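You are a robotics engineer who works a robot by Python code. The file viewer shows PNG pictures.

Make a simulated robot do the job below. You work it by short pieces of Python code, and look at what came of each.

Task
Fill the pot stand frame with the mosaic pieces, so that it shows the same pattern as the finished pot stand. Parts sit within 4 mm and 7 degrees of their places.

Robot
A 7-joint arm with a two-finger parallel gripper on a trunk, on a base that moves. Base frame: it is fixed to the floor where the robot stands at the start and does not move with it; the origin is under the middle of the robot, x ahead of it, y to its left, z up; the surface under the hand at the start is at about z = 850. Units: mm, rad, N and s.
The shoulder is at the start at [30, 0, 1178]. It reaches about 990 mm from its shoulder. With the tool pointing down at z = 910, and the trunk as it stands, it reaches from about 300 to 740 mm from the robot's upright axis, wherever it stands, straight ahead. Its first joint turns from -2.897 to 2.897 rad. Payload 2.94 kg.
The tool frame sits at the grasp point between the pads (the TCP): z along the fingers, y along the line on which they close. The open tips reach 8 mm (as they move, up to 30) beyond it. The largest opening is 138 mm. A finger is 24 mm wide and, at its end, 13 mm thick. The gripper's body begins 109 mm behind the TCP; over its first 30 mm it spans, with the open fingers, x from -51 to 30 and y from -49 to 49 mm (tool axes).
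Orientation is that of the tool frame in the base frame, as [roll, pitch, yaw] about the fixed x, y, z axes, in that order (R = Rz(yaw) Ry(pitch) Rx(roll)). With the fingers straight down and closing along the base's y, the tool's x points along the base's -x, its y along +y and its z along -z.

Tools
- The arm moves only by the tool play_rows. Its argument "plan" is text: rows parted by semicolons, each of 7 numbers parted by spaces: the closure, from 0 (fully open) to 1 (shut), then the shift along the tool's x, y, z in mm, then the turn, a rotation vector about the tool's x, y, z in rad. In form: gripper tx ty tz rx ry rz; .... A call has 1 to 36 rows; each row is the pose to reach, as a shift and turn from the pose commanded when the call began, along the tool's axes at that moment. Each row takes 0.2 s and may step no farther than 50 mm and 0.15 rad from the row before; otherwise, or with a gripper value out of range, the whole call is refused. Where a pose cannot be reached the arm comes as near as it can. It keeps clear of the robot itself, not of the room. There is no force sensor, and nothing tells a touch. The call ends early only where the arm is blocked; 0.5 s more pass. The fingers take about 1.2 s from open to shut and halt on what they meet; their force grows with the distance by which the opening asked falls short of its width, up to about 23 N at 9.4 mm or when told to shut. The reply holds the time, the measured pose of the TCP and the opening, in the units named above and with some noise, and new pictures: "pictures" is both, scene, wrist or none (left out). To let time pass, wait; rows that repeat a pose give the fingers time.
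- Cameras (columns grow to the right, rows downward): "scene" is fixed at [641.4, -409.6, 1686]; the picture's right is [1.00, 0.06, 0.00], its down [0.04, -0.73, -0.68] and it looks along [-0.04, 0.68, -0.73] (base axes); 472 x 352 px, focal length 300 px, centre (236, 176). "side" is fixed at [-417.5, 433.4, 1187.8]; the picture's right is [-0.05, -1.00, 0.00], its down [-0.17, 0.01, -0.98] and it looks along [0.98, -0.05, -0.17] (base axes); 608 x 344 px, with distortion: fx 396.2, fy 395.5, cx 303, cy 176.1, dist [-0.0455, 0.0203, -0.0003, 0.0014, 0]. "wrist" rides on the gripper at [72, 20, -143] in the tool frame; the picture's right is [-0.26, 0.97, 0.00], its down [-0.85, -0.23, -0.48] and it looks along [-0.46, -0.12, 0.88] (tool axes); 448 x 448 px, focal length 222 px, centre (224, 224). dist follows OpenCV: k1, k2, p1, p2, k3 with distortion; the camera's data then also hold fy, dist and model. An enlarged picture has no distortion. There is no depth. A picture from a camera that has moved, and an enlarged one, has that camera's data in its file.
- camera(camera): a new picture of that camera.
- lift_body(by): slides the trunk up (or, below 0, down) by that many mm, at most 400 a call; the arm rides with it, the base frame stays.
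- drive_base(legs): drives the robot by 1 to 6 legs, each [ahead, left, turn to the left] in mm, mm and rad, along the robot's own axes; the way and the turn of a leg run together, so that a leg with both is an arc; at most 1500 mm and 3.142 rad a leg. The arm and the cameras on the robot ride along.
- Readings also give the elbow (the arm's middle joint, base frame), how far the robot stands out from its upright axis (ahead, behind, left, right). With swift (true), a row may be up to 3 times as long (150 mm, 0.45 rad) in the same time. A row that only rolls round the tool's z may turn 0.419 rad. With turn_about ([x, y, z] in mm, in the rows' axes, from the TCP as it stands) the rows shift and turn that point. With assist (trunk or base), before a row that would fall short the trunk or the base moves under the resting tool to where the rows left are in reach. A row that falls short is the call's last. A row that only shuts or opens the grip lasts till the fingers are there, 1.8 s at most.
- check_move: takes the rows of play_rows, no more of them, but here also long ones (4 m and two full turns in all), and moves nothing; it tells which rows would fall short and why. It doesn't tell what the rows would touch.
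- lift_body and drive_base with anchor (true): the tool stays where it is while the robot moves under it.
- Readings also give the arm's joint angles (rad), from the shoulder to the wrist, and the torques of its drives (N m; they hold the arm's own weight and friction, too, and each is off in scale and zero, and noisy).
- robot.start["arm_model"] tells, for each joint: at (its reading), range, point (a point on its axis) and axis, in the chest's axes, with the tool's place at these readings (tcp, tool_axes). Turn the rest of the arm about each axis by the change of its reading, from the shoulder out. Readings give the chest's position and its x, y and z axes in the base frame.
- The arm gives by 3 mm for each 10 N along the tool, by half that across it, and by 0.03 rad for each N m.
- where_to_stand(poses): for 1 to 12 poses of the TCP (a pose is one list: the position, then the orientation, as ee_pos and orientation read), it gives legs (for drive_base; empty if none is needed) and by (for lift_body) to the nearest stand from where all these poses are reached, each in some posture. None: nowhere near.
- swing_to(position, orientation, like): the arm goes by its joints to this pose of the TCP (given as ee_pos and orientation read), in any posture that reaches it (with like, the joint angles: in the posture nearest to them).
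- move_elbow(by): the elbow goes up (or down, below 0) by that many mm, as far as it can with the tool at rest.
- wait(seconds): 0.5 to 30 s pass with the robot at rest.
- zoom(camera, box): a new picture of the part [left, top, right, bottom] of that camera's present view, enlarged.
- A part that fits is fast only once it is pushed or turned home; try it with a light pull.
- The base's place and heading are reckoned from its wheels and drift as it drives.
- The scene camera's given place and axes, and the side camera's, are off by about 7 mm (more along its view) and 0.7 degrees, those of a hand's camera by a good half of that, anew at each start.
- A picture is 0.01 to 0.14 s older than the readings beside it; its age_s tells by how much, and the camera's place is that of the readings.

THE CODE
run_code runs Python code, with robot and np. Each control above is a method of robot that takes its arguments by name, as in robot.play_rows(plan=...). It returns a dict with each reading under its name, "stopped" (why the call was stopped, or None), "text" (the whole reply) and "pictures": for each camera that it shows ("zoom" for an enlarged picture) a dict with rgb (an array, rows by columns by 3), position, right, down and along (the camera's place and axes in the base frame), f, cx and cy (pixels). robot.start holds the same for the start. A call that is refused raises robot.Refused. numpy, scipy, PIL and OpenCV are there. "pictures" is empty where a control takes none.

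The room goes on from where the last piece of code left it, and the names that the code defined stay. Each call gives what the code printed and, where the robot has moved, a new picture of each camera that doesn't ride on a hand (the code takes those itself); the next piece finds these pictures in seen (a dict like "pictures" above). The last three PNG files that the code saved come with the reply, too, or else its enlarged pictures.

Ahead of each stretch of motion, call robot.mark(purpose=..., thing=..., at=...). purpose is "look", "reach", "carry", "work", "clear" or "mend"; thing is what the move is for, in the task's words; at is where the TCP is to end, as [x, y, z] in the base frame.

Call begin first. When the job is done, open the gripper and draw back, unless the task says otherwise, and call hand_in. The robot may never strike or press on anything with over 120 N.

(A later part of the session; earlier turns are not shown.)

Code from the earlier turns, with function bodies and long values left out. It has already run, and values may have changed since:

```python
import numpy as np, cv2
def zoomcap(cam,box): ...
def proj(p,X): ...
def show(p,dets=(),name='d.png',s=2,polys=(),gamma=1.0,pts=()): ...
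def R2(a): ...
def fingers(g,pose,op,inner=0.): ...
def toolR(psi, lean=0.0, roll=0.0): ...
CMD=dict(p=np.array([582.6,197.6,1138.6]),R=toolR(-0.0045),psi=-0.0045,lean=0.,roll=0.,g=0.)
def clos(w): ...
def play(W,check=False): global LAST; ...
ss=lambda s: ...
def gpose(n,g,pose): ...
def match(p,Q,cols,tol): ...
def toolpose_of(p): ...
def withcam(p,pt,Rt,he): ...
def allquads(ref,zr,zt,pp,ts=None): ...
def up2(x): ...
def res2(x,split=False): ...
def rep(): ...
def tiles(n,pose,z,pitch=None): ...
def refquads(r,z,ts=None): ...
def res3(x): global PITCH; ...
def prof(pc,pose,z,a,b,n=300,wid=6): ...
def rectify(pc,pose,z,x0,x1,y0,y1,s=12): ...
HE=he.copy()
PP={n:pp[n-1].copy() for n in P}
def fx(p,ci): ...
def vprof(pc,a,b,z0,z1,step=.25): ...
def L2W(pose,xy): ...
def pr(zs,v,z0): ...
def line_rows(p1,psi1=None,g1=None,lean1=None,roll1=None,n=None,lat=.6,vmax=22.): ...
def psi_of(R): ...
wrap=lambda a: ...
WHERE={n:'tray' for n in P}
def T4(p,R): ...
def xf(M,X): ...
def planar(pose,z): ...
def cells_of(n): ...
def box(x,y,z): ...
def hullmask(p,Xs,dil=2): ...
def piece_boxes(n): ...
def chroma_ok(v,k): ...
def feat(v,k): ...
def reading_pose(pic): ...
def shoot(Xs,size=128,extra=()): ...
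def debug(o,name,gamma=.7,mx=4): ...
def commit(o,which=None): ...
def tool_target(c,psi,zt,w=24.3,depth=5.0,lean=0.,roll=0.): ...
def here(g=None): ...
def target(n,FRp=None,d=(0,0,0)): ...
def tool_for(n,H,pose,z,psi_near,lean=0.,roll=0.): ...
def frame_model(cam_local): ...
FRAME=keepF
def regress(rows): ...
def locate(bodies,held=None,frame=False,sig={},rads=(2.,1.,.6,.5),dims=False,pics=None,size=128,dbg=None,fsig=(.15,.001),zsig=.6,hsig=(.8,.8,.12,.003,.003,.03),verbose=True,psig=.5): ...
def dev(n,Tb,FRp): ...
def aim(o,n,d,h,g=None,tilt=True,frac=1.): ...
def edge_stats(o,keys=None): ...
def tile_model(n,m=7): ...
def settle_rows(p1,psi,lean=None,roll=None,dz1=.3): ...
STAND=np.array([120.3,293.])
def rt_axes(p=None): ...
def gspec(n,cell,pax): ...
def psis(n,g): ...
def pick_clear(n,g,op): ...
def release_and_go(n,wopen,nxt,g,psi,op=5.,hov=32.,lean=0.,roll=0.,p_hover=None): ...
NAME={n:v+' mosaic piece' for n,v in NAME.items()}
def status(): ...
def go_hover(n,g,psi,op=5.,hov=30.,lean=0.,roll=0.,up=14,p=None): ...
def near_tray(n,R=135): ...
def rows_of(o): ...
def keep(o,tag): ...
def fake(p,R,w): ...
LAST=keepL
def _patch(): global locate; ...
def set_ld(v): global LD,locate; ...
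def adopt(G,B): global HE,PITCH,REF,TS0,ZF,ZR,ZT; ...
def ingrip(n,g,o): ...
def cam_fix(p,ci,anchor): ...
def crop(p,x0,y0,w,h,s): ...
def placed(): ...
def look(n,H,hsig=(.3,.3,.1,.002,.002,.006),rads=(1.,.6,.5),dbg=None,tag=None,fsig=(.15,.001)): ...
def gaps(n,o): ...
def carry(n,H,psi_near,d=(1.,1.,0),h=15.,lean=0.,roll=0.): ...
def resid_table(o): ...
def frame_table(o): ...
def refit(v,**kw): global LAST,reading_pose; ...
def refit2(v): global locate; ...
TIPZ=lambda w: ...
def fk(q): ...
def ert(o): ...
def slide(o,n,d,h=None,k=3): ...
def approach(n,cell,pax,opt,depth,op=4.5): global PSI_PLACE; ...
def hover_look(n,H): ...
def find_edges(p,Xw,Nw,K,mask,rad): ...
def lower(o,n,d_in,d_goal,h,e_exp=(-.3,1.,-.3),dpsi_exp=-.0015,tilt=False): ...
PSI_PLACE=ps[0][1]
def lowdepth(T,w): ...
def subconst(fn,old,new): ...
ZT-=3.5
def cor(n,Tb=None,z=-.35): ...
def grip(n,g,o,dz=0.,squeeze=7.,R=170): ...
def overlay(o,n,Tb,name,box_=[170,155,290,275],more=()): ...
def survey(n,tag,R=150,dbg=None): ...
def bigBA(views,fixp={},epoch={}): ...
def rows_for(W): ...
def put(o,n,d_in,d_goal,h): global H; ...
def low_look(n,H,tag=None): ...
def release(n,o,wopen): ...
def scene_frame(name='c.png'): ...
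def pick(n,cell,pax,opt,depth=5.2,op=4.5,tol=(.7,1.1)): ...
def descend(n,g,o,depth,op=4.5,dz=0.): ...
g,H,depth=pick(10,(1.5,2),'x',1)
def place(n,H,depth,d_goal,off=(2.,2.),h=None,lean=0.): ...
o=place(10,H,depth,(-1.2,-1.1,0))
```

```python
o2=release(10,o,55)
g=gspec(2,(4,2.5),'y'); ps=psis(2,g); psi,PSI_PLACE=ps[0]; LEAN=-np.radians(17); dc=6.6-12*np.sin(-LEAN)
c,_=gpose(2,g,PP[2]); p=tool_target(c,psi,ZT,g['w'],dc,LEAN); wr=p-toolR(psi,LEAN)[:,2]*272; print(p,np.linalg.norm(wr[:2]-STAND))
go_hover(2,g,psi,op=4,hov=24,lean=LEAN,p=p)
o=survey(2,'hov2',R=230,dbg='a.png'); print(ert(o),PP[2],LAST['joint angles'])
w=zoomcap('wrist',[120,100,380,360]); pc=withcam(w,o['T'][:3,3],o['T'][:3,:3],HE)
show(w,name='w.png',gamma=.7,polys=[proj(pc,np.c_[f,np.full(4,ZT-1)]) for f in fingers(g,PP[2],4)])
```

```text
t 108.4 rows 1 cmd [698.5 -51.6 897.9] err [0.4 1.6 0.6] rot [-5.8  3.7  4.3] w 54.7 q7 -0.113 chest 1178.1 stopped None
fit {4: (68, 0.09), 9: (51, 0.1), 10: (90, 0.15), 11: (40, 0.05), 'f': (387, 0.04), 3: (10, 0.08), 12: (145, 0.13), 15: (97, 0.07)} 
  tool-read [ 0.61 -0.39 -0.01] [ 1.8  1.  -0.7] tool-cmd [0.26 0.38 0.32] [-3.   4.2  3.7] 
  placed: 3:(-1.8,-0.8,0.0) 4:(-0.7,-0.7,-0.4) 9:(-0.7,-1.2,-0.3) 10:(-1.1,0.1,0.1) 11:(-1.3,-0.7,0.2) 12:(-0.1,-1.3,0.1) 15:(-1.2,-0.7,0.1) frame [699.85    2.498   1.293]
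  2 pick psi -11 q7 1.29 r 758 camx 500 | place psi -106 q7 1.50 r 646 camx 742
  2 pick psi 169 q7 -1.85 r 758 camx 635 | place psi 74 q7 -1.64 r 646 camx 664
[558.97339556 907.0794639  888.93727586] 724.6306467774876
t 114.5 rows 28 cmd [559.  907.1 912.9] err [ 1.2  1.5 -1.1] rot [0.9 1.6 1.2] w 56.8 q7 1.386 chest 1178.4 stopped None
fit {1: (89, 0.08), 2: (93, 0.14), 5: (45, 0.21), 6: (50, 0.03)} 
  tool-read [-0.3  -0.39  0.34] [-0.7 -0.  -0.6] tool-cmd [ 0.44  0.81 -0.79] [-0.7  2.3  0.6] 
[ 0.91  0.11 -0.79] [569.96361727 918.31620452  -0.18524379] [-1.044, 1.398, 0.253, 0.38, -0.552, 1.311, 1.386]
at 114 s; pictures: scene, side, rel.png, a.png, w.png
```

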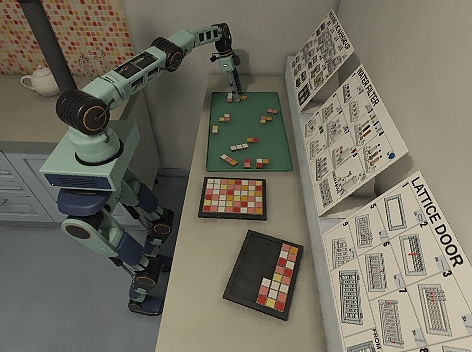

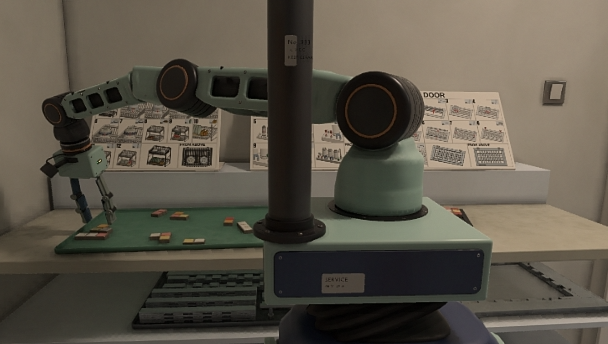

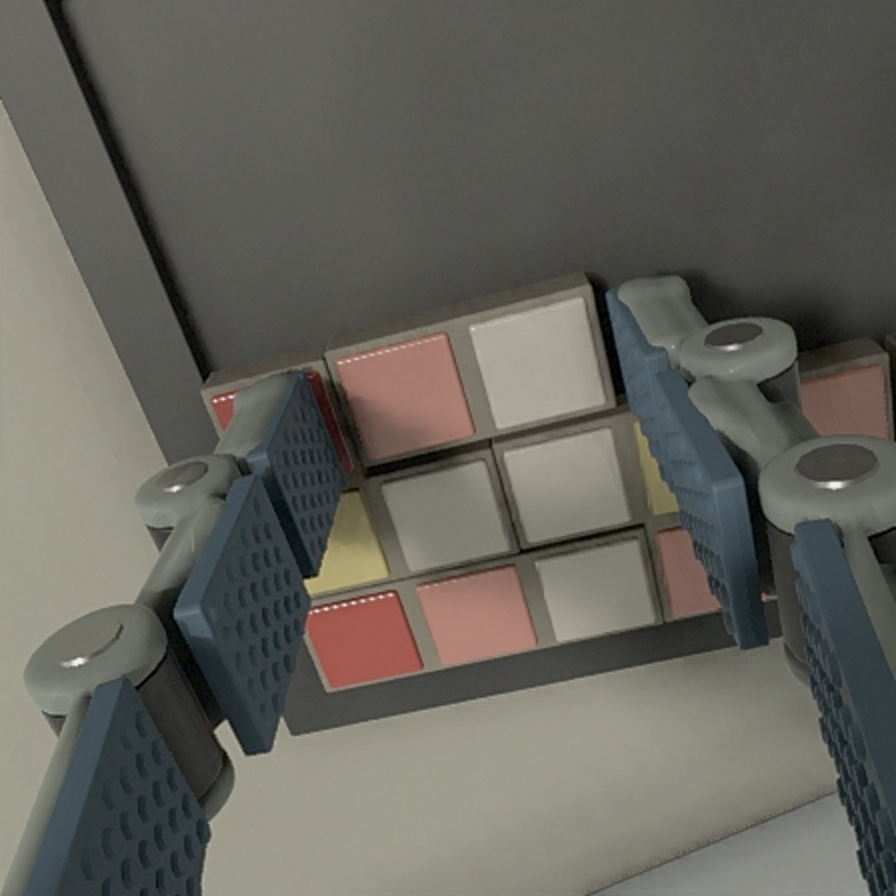

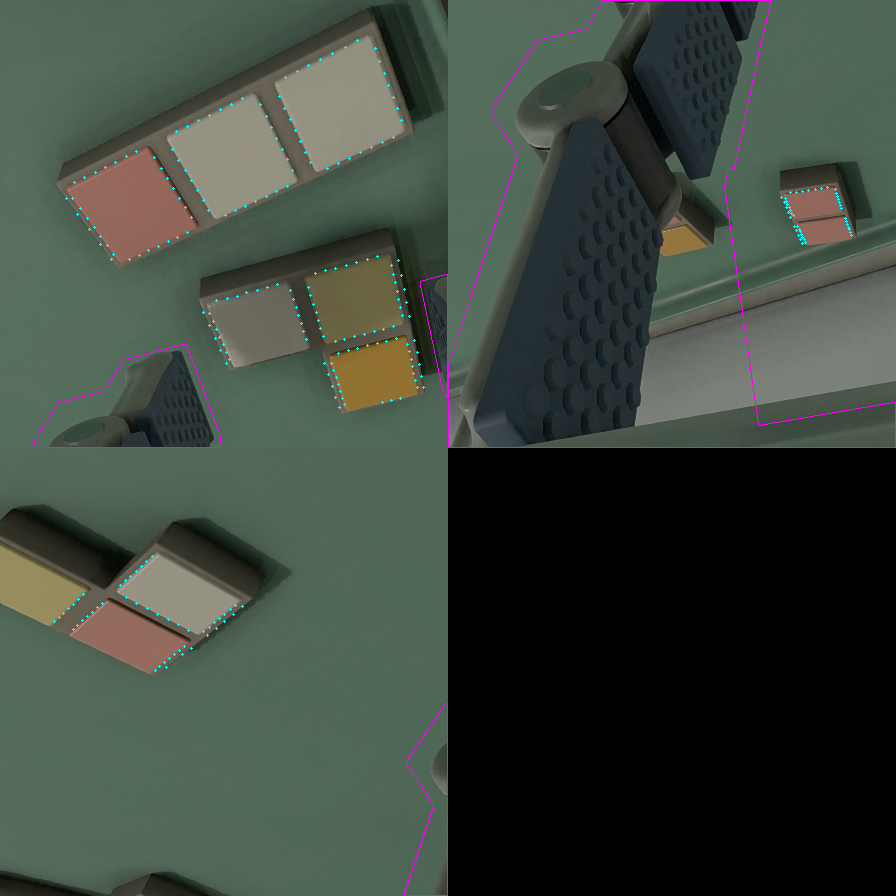

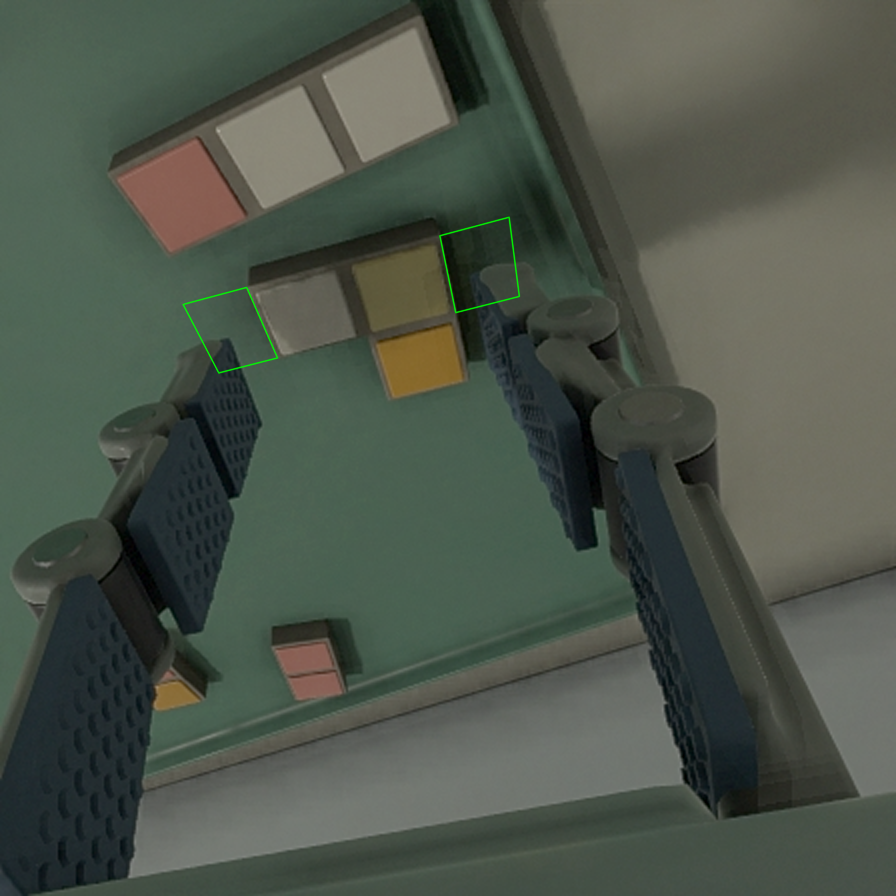

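```python
descend(2,g,o,dc,op=4,dz=.4)
o=survey(2,'low2',R=230); H,c=ingrip(2,g,o); ld=lowdepth(o['T'],g['w']); print(ert(o),'low corner depth',ld)
assert abs(c[1])<3 and 5<ld<8.3
H,c,og=grip(2,g,o,dz=(ld-6.6)*.7 if ld<5.9 else 0.,squeeze=8,R=230); depth=lowdepth(og['T'],g['w']); print('low corner',depth)
F2=zoomcap('side',[60,195,162,253]); show(crop(F2,150,90,260,160,1),name='b.png',gamma=.6,s=4)
```

```text
t 115.5 rows 4 cmd [559.3 906.8 889.5] err [ 0.7 -0.1 -0.3] rot [0.9 1.6 2.8] w 56.8 q7 1.395 chest 1178.4 stopped None
fit {1: (163, 0.08), 2: (164, 0.2), 5: (28, 0.21), 6: (46, 0.04)} 
  tool-read [-0.26  0.13  0.17] [-0.8  0.6 -0.3] tool-cmd [1.13 0.15 0.17] [-1.   1.5  2.8] 
  grip point in tool [ 0.58  0.41 27.07] depth 2.70 skew -0.4
[ 0.78 -0.84  0.17] low corner depth 5.941025235482243
  grip point in tool [ 0.58  0.41 27.07] depth 2.70 skew -0.4
t 116.4 rows 1 cmd [559.3 906.8 889.5] err [ 1.2 -0.6  0.1] rot [ 1.4 -0.6  2.1] w 49.5 q7 1.4 chest 1178.4 stopped None
fit {1: (161, 0.09), 2: (123, 0.17), 5: (28, 0.24), 6: (46, 0.05)} 
  tool-read [0.3  0.59 0.18] [-1.2  0.6 -0. ] tool-cmd [ 0.38 -0.03  0.37] [0.3 0.5 2.8] 
  grip point in tool [ 0.6  -0.22 27.28] depth 2.49 skew -0.3
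low corner 5.717135340180221
at 116 s; pictures: scene, side, grip.png, b.png
```

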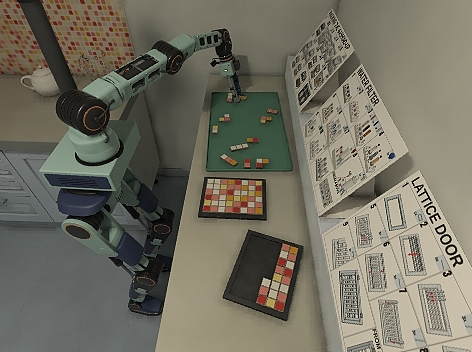

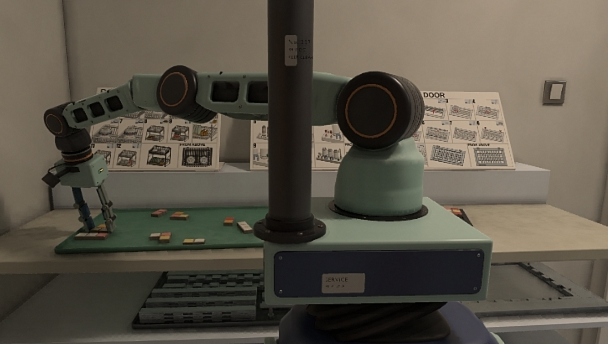

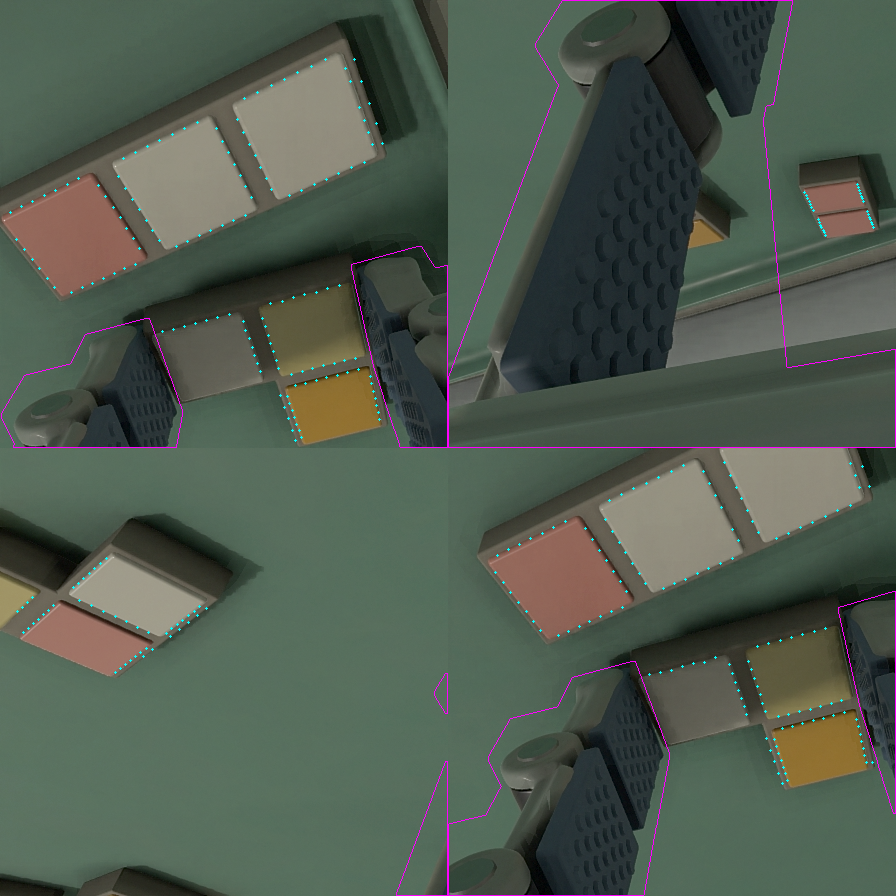

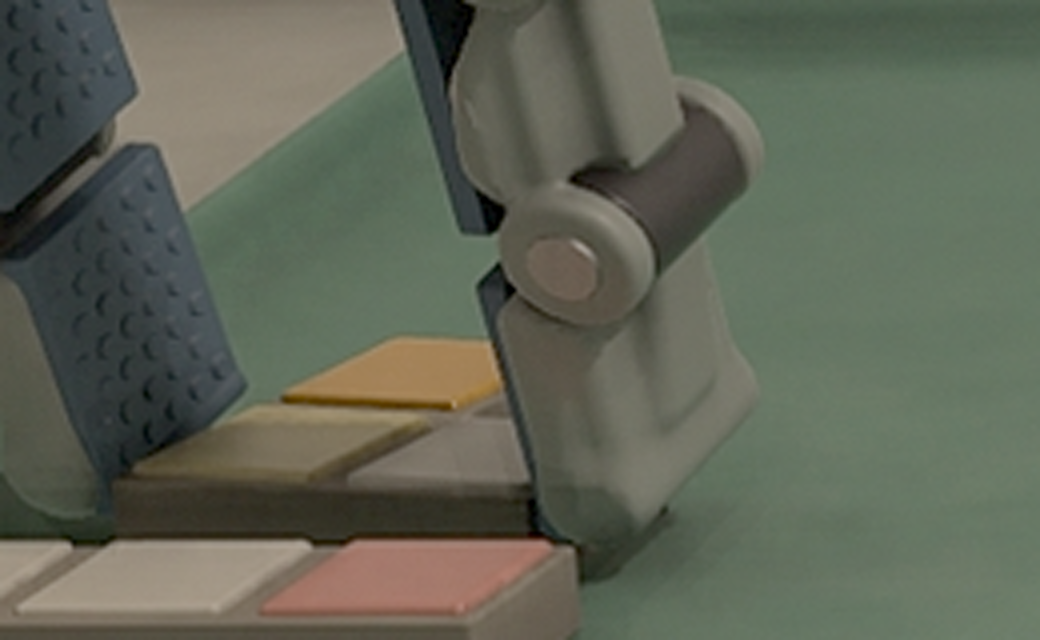

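```python
import inspect
o=place(2,H,depth,(+0.3,-1.2,0),lean=LEAN)
```

```text
t 122.3 rows 26 cmd [704.8  24.  908. ] err [-0.1  0.4  0.5] rot [ 0.  -2.6 -3. ] w 49.5 q7 1.674 chest 1178.1 stopped None
fit {3: (114, 0.12), 9: (10, 0.04), 10: (102, 0.09), 12: (199, 0.09), 'h': (239, 0.09), 'f': (307, 0.05), 11: (22, 0.13), 15: (124, 0.06)} 
  tool-read [-0.07  0.32  0.34] [-1.5  0.1  1.2] tool-cmd [-0.66  1.19  0.83] [-1.4 -1.9 -1. ] ('held d', [0.36, -0.182, -0.028, -0.0, 0.006, 0.011])
  placed: 3:(-1.7,-0.6,-0.2) 4:(-0.6,-0.6,-0.3) 9:(-0.7,-1.1,-0.3) 10:(-1.2,0.2,0.3) 11:(-1.2,-0.6,0.2) 12:(0.0,-1.1,0.2) 15:(-1.0,-0.5,0.2) frame [699.993   2.403   1.292]
  HELD 2: dx 2.54 dy 2.48 turn 0.62 h [15.33 15.22 15.29]  gaps {'-y:3': 4.0, '-x:10': 4.76, '-y:11': 3.75}
  err r,t,z [-1.1   0.81  0.83]
t 123.7 rows 7 cmd [707.3  21.  900.1] err [-1.4  1.9 -0. ] rot [-1.  -2.3  0.4] w 49.5 q7 1.679 chest 1178.1 stopped None
fit {3: (56, 0.16), 9: (12, 0.03), 10: (131, 0.07), 12: (179, 0.09), 'h': (172, 0.05), 11: (7, 0.12), 'f': (324, 0.04), 15: (123, 0.07)} 
  tool-read [ 0.8  -0.15 -0.34] [-0.1 -0.3 -1.2] tool-cmd [ 0.02  1.99 -0.08] [-0.7 -1.8 -0.5] ('held d', [0.005, 0.024, -0.002, 0.0, 0.0, -0.001])
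  placed: 3:(-1.5,-0.6,-0.3) 4:(-0.6,-0.6,-0.3) 9:(-0.7,-1.1,-0.3) 10:(-1.2,0.2,0.3) 11:(-1.2,-0.6,0.2) 12:(0.0,-1.1,0.2) 15:(-1.0,-0.5,0.2) frame [699.96    2.39    1.292]
  HELD 2: dx 1.34 dy -0.99 turn -0.00 h [6.59 6.45 6.56]  gaps {'-y:3': 0.47, '-x:10': 3.44, '-y:11': 0.52}
  err r,t,z [-0.82  1.82 -0.08] torques [-0.94, -21.57, -2.63, -5.01, -0.5, -0.09, 0.2]
at 124 s; pictures: scene, side, a.png, b.png
```

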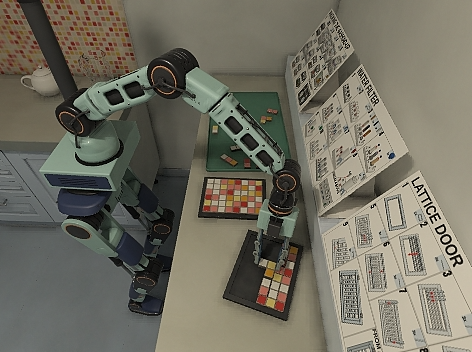

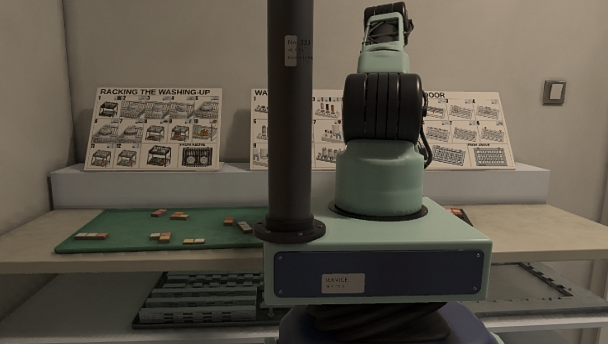

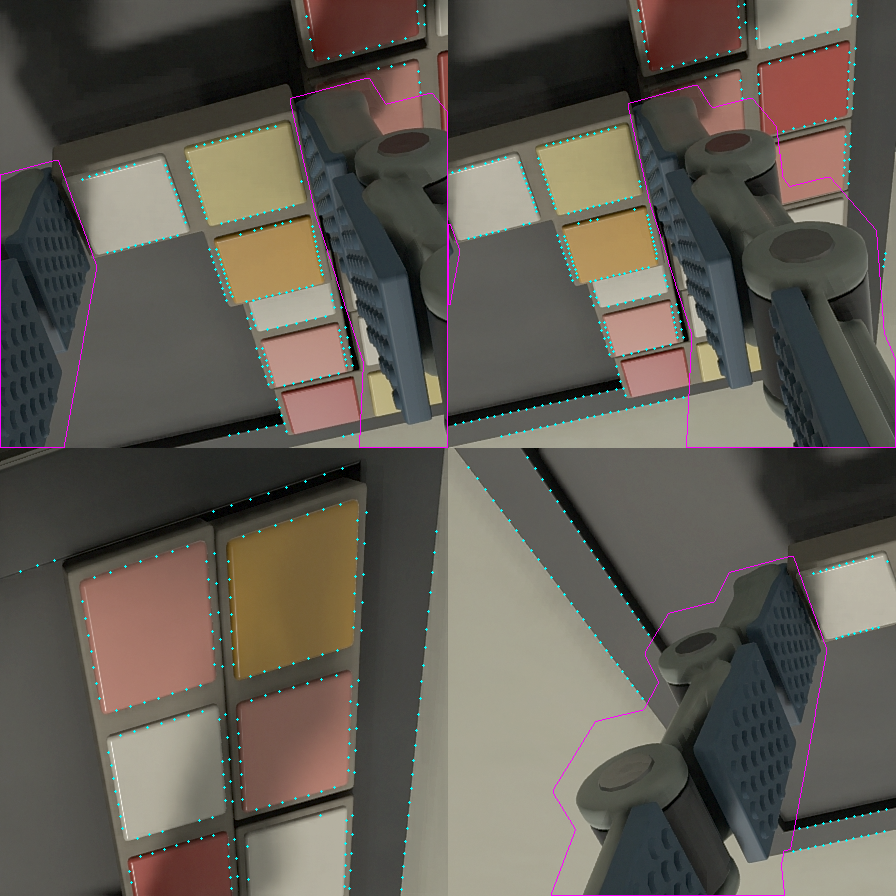

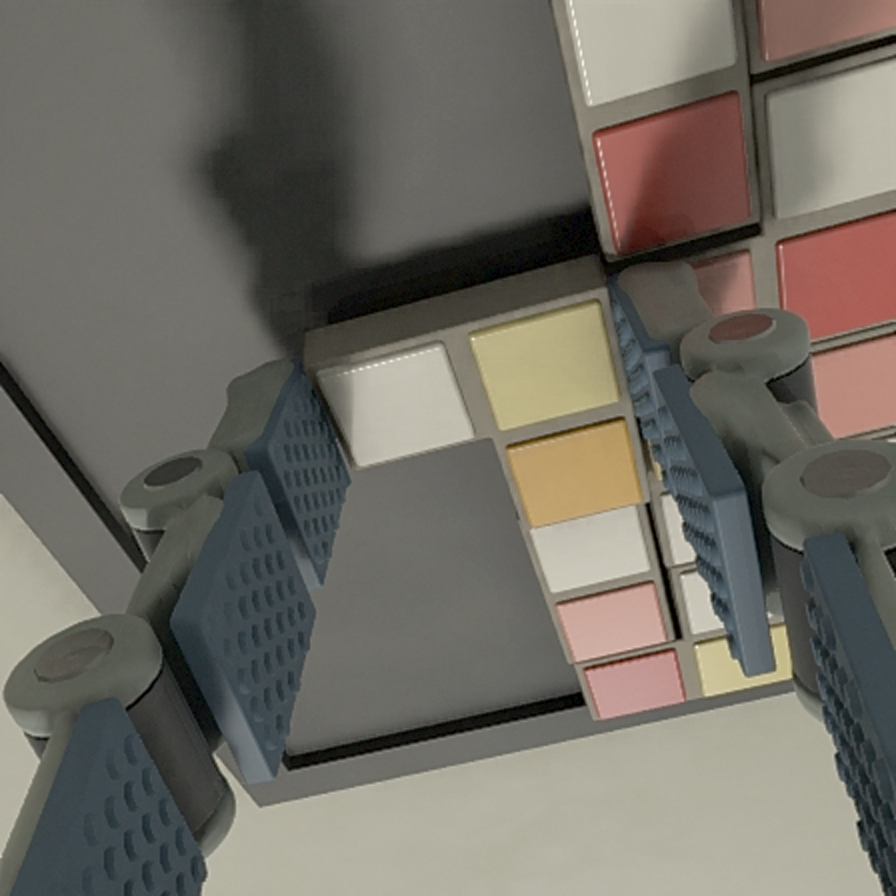

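```python
o2=release(2,o,55)
```

```text
t 124.3 rows 1 cmd [707.3  21.  900.1] err [-0.7  0.4  0.3] rot [-1.2 -3.2  0.7] w 55.3 q7 1.677 chest 1178.1 stopped None
fit {2: (128, 0.07), 3: (88, 0.13), 9: (57, 0.03), 10: (126, 0.09), 11: (40, 0.04), 12: (185, 0.08), 'f': (304, 0.06), 15: (123, 0.1)} 
  tool-read [ 0.38 -0.08  0.34] [-0.5  0.7 -1.1] tool-cmd [ 0.15  0.9  -0.02] [-0.9 -3.  -0.1] 
  placed: 2:(0.7,-0.5,0.3) 3:(-1.7,0.1,-0.2) 4:(-0.6,-0.6,-0.3) 9:(-0.8,-1.1,-0.3) 10:(-1.2,0.2,0.4) 11:(-1.1,-0.4,0.2) 12:(0.0,-0.6,-0.4) 15:(-1.0,-0.5,0.2) frame [700.02    2.394   1.293]
at 124 s; pictures: scene, side, rel.png
```

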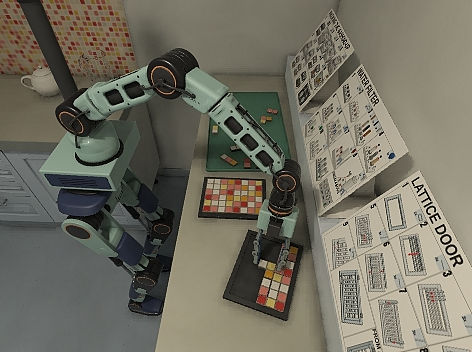

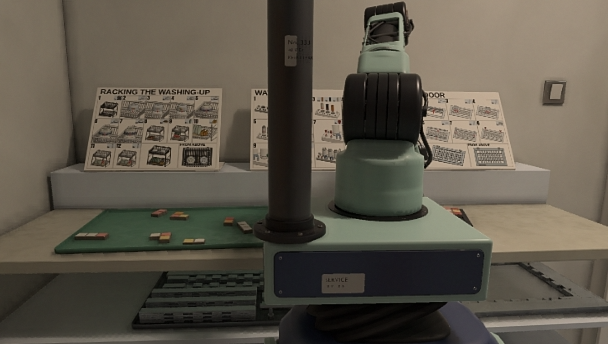

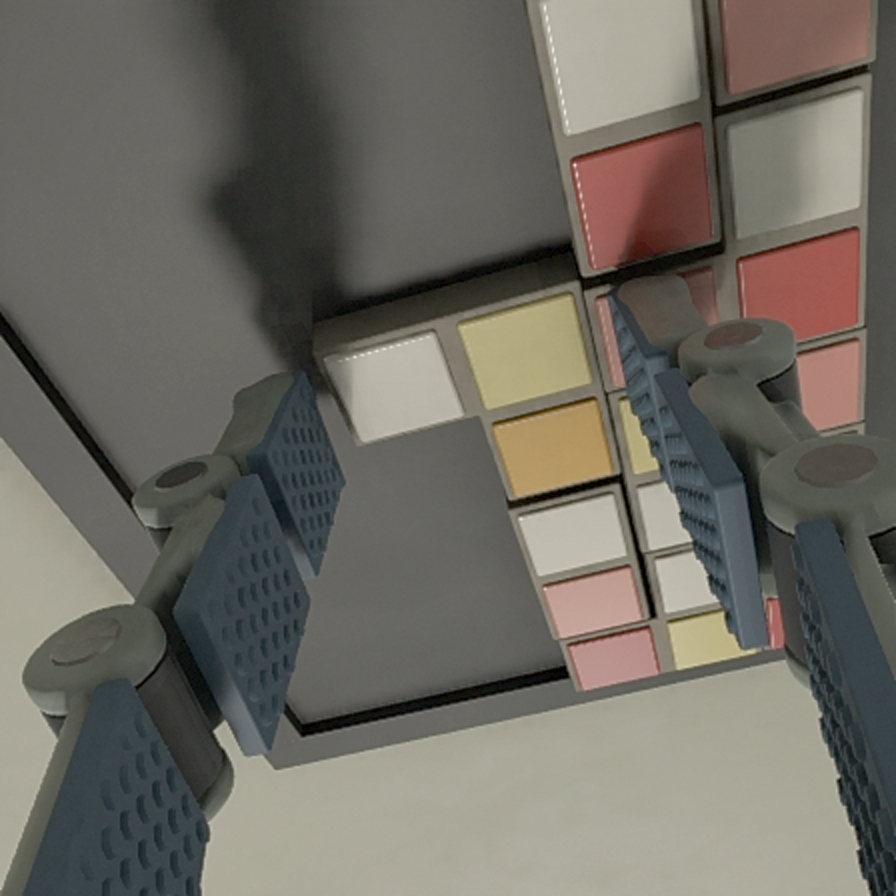

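```python
g=gspec(1,(0,3.5),'x'); psis(1,g); print(pick_clear(1,g,4.5))
```

```text
  1 pick psi -91 q7 2.74 r 726 camx 545 | place psi -16 q7 -0.23 r 647 camx 588
  1 pick psi 89 q7 -0.40 r 726 camx 503 | place psi -196 q7 2.91 r 647 camx 715
((np.float64(118.5), 6), np.float64(40.0))
at 124 s; pictures: none, as the robot has not moved
```

```python
g,H,depth=pick(1,(0,3.5),'x',0)
print(depth)
```

```text
1 pick psi -91 q7 2.74 r 726 camx 545 | place psi -16 q7 -0.23 r 647 camx 588
  1 pick psi 89 q7 -0.40 r 726 camx 503 | place psi -196 q7 2.91 r 647 camx 715
  finger room ((np.float64(118.5), 6), np.float64(40.0))
t 130.0 rows 26 cmd [523.8 896.4 917.8] err [-2.   1.2 -2.4] rot [-3.   1.6 -2.3] w 33.7 q7 2.628 chest 1177.9 stopped None
fit {1: (86, 0.1)} 
  tool-read [ 0.02 -0.1   0.22] [-0.4 -0.1 -0. ] tool-cmd [-1.74  1.58 -1.58] [-2.3  1.6 -2.2] 
t 131.3 rows 4 cmd [524.6 895.8 889.9] err [ 1.3  0.3 -0.5] rot [0.  0.6 4.3] w 33.7 q7 2.616 chest 1177.9 stopped None
fit {1: (88, 0.11)} 
  tool-read [-0.15  0.08  0.08] [-0.1  0.   0.1] tool-cmd [ 1.04  1.02 -1.23] [-0.1  1.4  4.1] 
  grip point in tool [-0.39 -1.15 25.1 ] depth 6.19 skew -0.2
  grip point in tool [-0.39 -1.15 25.1 ] depth 6.19 skew -0.2
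t 132.3 rows 1 cmd [524.6 895.8 889.9] err [ 1.3  0.2 -0.6] rot [-2.   0.6  4.3] w 25.2 q7 2.616 chest 1177.9 stopped None
fit {1: (72, 0.12)} 
  tool-read [ 0.07 -0.01 -0.11] [-0.1 -0.  -0.1] tool-cmd [ 1.29  0.85 -1.51] [-1.2  1.1  4. ] 
  grip point in tool [-0.17 -0.35 24.81] depth 6.47 skew 0.3
6.471829746631091
at 132 s; pictures: scene, side, grip.png
```

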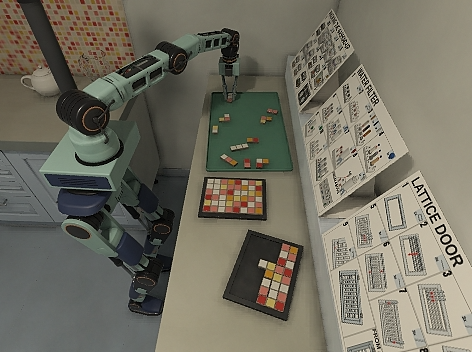

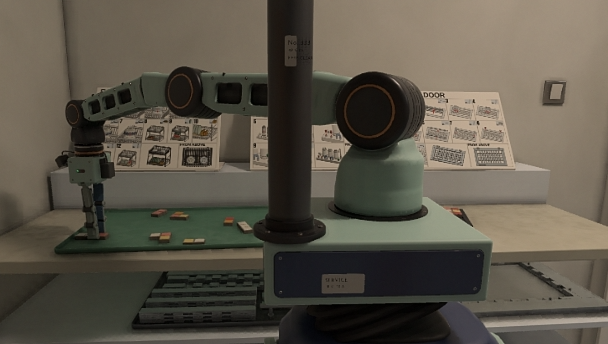

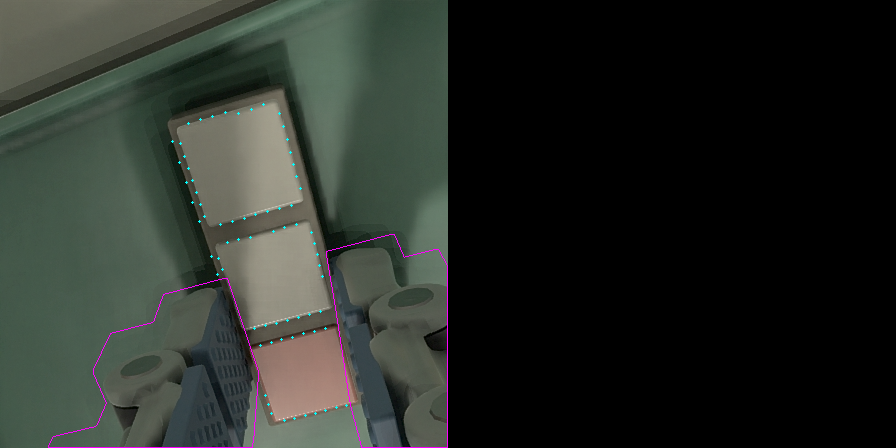

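```python
o=place(1,H,depth,(0.1,-0.8,0),off=(1.0,1.8),h=6.)
```

```text
t 138.4 rows 28 cmd [650.2 -74.1 906.5] err [ 1.1 -0.5 -0.9] rot [-7.2 -1.  -4.4] w 25.2 q7 -0.141 chest 1177.5 stopped None
fit {9: (99, 0.06), 10: (28, 0.1), 'h': (313, 0.06), 'f': (228, 0.07), 2: (176, 0.09), 4: (46, 0.11), 11: (88, 0.09)} 
  tool-read [0.32 0.17 0.24] [ 2.  -2.3  0.1] tool-cmd [ 1.31 -0.09 -0.86] [-4.5 -3.9 -4.2] ('held d', [-0.225, 0.011, -0.059, 0.001, 0.002, 0.001])
  placed: 2:(0.7,-0.4,0.1) 3:(-1.7,0.0,-0.2) 4:(-0.7,-0.6,-0.3) 9:(-0.8,-1.1,-0.0) 10:(-1.1,0.0,0.3) 11:(-1.3,-0.5,0.1) 12:(0.0,-0.7,-0.4) 15:(-1.0,-0.5,0.2) frame [699.96    2.398   1.293]
  HELD 1: dx 1.08 dy 0.25 turn -0.20 h [13.42 13.46 13.49]  gaps {'-x:rim': 2.32, '+y:rim': 0.92, '-y:9': 2.28}
  err r,t,z [ 1.13  0.67 -0.86]
t 140.1 rows 7 cmd [651.6 -75.9 898.7] err [-1.   1.1  0.4] rot [ 0.3 -1.1 -1.2] w 25.2 q7 -0.15 chest 1177.5 stopped None
fit {9: (102, 0.06), 'h': (303, 0.05), 'f': (222, 0.03), 2: (169, 0.09), 4: (46, 0.11), 10: (23, 0.1), 11: (143, 0.09)} 
  tool-read [ 0.19  0.02 -0.  ] [ 0.5 -0.9  0. ] tool-cmd [-0.02  0.89  0.05] [-0.4 -2.3 -0.1] ('held d', [-0.007, 0.017, 0.015, 0.0, -0.001, -0.0])
  placed: 2:(0.8,-0.5,0.0) 3:(-1.7,0.0,-0.2) 4:(-0.7,-0.6,-0.2) 9:(-0.8,-1.1,-0.0) 10:(-1.1,0.0,0.3) 11:(-1.2,-0.5,-0.0) 12:(0.1,-0.7,-0.4) 15:(-1.0,-0.5,0.2) frame [699.937   2.386   1.293]
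  HELD 1: dx 0.35 dy 0.04 turn 0.07 h [6.64 6.64 6.63]  gaps {'-x:rim': 1.67, '+y:rim': 1.16, '-y:9': 2.07}
  err r,t,z [-0.52  0.72  0.05] torques [-0.68, -21.38, 2.49, -5.47, 0.31, 0.12, 0.09]
at 140 s; pictures: scene, side, a.png, b.png
```

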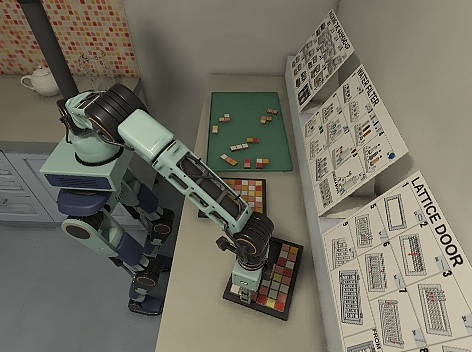

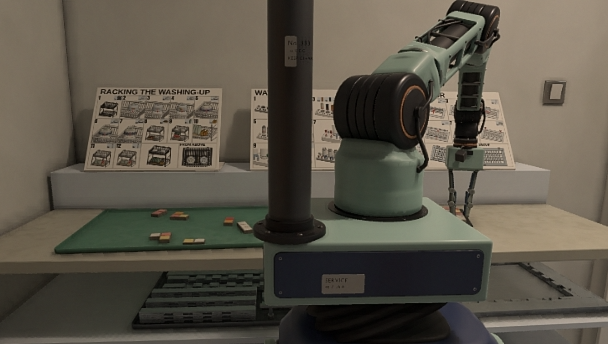

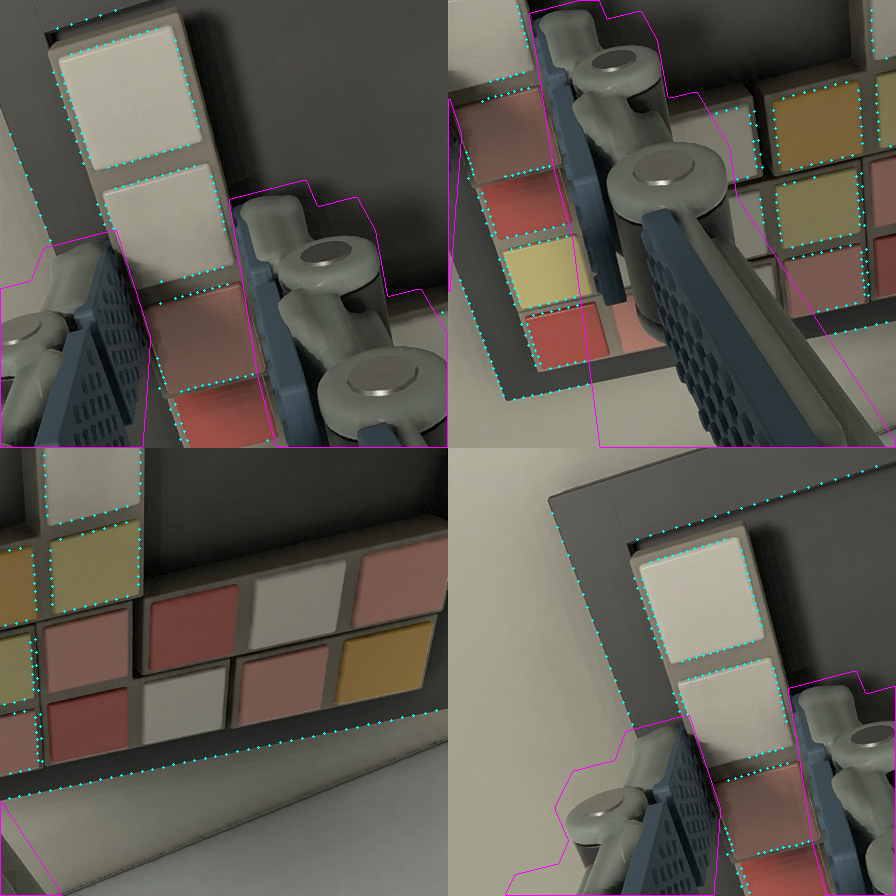

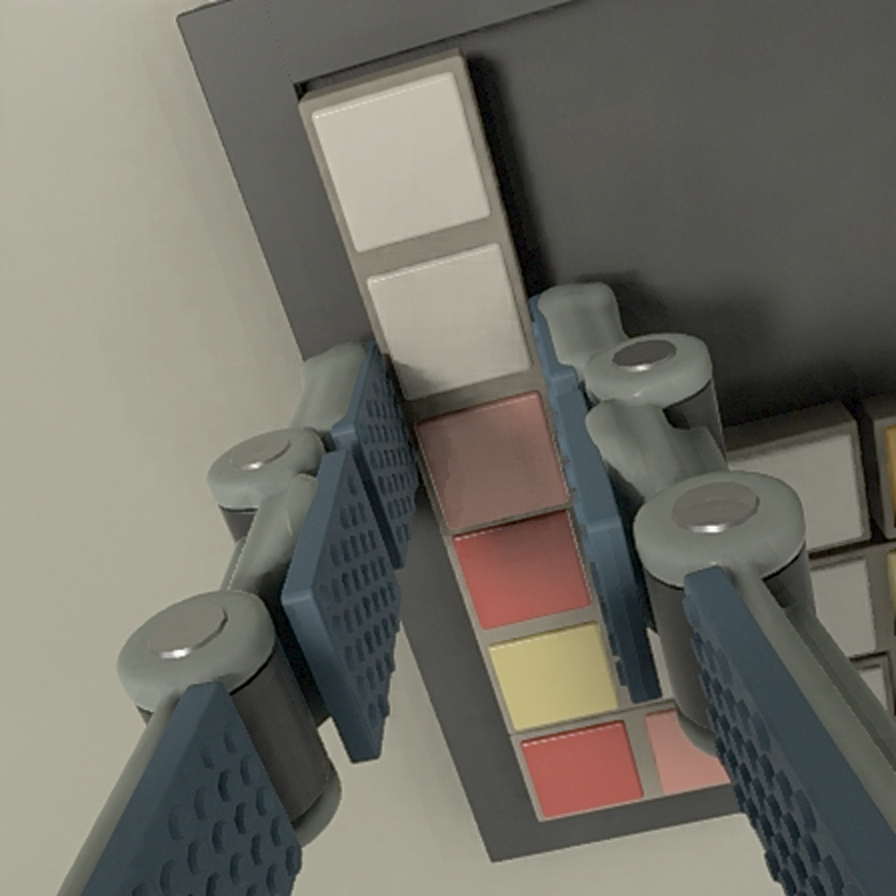

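```python
p1,psi,_,_=aim(o,1,np.array([-0.1,-0.7,0]),1.9,tilt=False)
play(settle_rows(p1,psi))
o=low_look(1,H,'setP1')
```

```text
t 141.2 rows 4 cmd [652.2 -76.5 894. ] err [0.7 0.  0.2] rot [ 0.3 -1.1 -0. ] w 25.2 q7 -0.152 chest 1177.5 stopped None
fit {9: (106, 0.06), 'h': (293, 0.05), 'f': (220, 0.04), 2: (166, 0.09), 4: (45, 0.11), 10: (23, 0.18), 11: (147, 0.08)} 
  tool-read [ 0.41 -0.09 -0.11] [ 0.3 -1.  -0.1] tool-cmd [ 0.59  0.37 -0.16] [ 0.1 -2.2  0.8] ('held d', [0.007, 0.017, 0.005, -0.0, -0.001, -0.0])
  placed: 2:(0.8,-0.5,0.0) 3:(-1.6,-0.0,-0.2) 4:(-0.7,-0.6,-0.1) 9:(-0.8,-1.2,-0.0) 10:(-1.0,-0.0,0.3) 11:(-1.2,-0.5,-0.0) 12:(0.1,-0.7,-0.4) 15:(-0.9,-0.6,0.2) frame [699.885   2.39    1.292]
  HELD 1: dx -0.44 dy -1.50 turn 0.06 h [1.7  1.68 1.66]  gaps {'-x:rim': 0.89, '+y:rim': 2.7, '-y:9': 0.69}
  err r,t,z [ 0.27  0.64 -0.16] torques [-1.19, -21.66, 1.99, -5.1, 0.18, -0.11, 0.24]
at 141 s; pictures: scene, side, b.png
```

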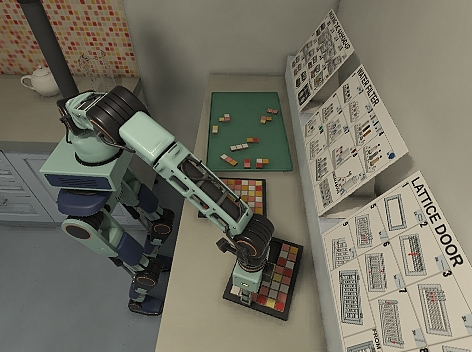

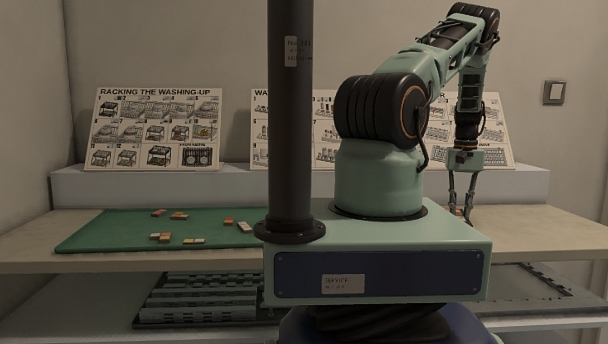

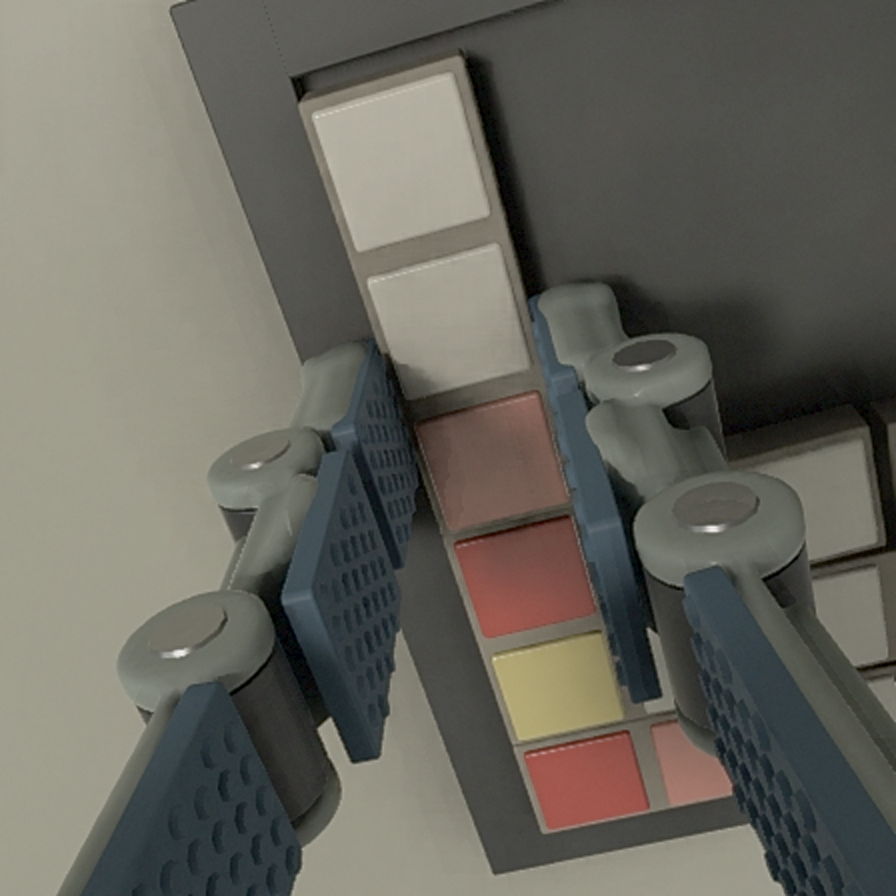

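```python
o2=release(1,o,30)
def flip(n):
    C=cells_of(n)[0]; a=PP[n][2]; PP[n]=np.r_[PP[n][:2]+R2(a)@C[-1],wrap(a+np.pi)]
g=gspec(14,(1,4),'x'); psis(14,g)
flip(14); psis(14,g); print(pick_clear(14,g,4.5), PP[14])
```

```text
t 141.7 rows 1 cmd [652.2 -76.5 894. ] err [ 0.8  0.  -0.2] rot [ 0.3 -1.1 -0. ] w 29.9 q7 -0.152 chest 1177.5 stopped None
fit {1: (193, 0.07), 2: (157, 0.09), 4: (50, 0.09), 9: (117, 0.05), 10: (21, 0.13), 11: (125, 0.09), 'f': (192, 0.05)} 
  tool-read [ 0.49 -0.13 -0.21] [-0.  -1.1 -0.3] tool-cmd [ 0.78  0.35 -0.69] [-0.4 -2.4  0.6] 
  placed: 1:(-0.4,-1.7,0.0) 2:(0.7,-0.5,0.0) 3:(-1.6,-0.1,-0.2) 4:(-0.7,-0.6,-0.1) 9:(-0.8,-1.3,-0.0) 10:(-1.0,-0.1,0.3) 11:(-1.3,-0.5,-0.0) 12:(0.1,-0.8,-0.4) 15:(-0.9,-0.6,0.2) frame [699.827   2.404   1.292]
  14 pick psi 21 q7 0.29 r 532 camx 518 | place psi -196 q7 2.95 r 627 camx 710
  14 pick psi 201 q7 -2.85 r 532 camx 667 | place psi -16 q7 -0.20 r 627 camx 582
  14 pick psi 201 q7 -2.85 r 532 camx 667 | place psi -196 q7 2.95 r 627 camx 710
  14 pick psi 21 q7 0.29 r 532 camx 518 | place psi -16 q7 -0.20 r 627 camx 582
((np.float64(29.0), 13), np.float64(99.3)) [616.24416178 546.35908737  -2.7827217 ]
at 142 s; pictures: scene, side, rel.png
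```

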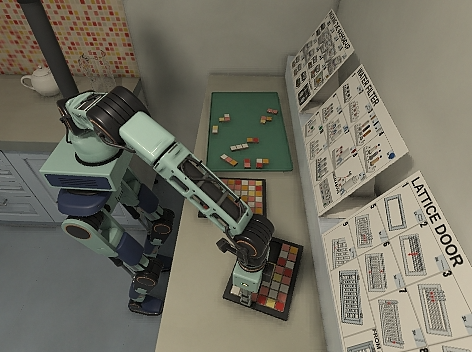

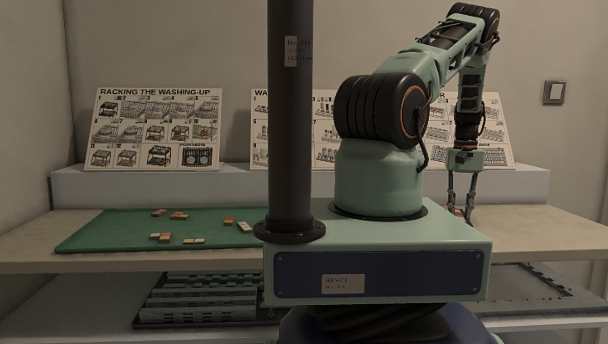

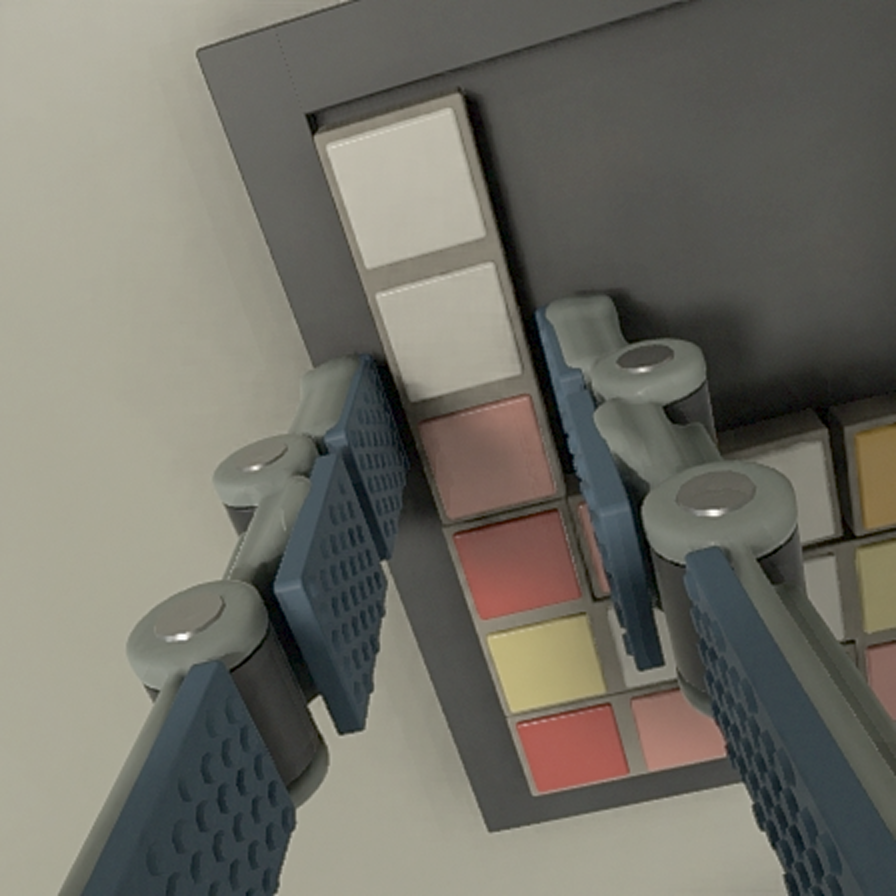

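```python
g,H,depth=pick(14,(1,4),'x',1)
print(depth)
```

```text
14 pick psi 201 q7 -2.85 r 532 camx 667 | place psi -196 q7 2.95 r 627 camx 710
  14 pick psi 21 q7 0.29 r 532 camx 518 | place psi -16 q7 -0.20 r 627 camx 582
  finger room ((np.float64(29.0), 13), np.float64(99.3))
t 146.1 rows 20 cmd [592.6 537.5 917.8] err [ 3.1 -1.2 -1.2] rot [-1.6  2.6 -2.3] w 32.5 q7 0.531 chest 1178.1 stopped None
fit {16: (110, 0.07), 17: (56, 0.15), 18: (45, 0.14), 14: (95, 0.08), 8: (66, 0.05)} 
  tool-read [ 0.   -0.11  0.45] [-2.3  1.  -1.4] tool-cmd [ 2.4  -1.   -1.66] [-3.5  5.2 -2.9] 
t 147.3 rows 4 cmd [592.1 537.5 889.9] err [ 0.7 -0.  -1.5] rot [ 1.1  1.5 -2.5] w 32.5 q7 0.569 chest 1178.8 stopped None
fit {16: (105, 0.08), 17: (54, 0.21), 18: (39, 0.1), 14: (106, 0.12), 8: (47, 0.17)} 
  tool-read [-0.24  0.75  0.2 ] [-1.9  1.6 -0.7] tool-cmd [ 0.53  1.03 -1.4 ] [-0.7  3.9 -2.3] 
  grip point in tool [ 0.36 -0.97 24.93] depth 6.35 skew 0.2
  grip point in tool [ 0.36 -0.97 24.93] depth 6.35 skew 0.2
t 148.4 rows 2 cmd [592.1 537.5 890.7] err [ 0.9  1.7 -0.2] rot [ 0.9 -0.7 -3.5] w 24.8 q7 0.567 chest 1178.8 stopped None
fit {16: (106, 0.07), 17: (56, 0.19), 18: (48, 0.09), 14: (77, 0.12), 8: (47, 0.14)} 
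  tool-read [-0.33  0.15 -0.58] [-2.   2.  -0.1] tool-cmd [ 0.53  0.99 -0.99] [-0.5  2.5 -2.3] 
  grip point in tool [ 0.46 -0.42 26.15] depth 5.13 skew 0.1
5.132247518467619
at 148 s; pictures: scene, side, grip.png
```

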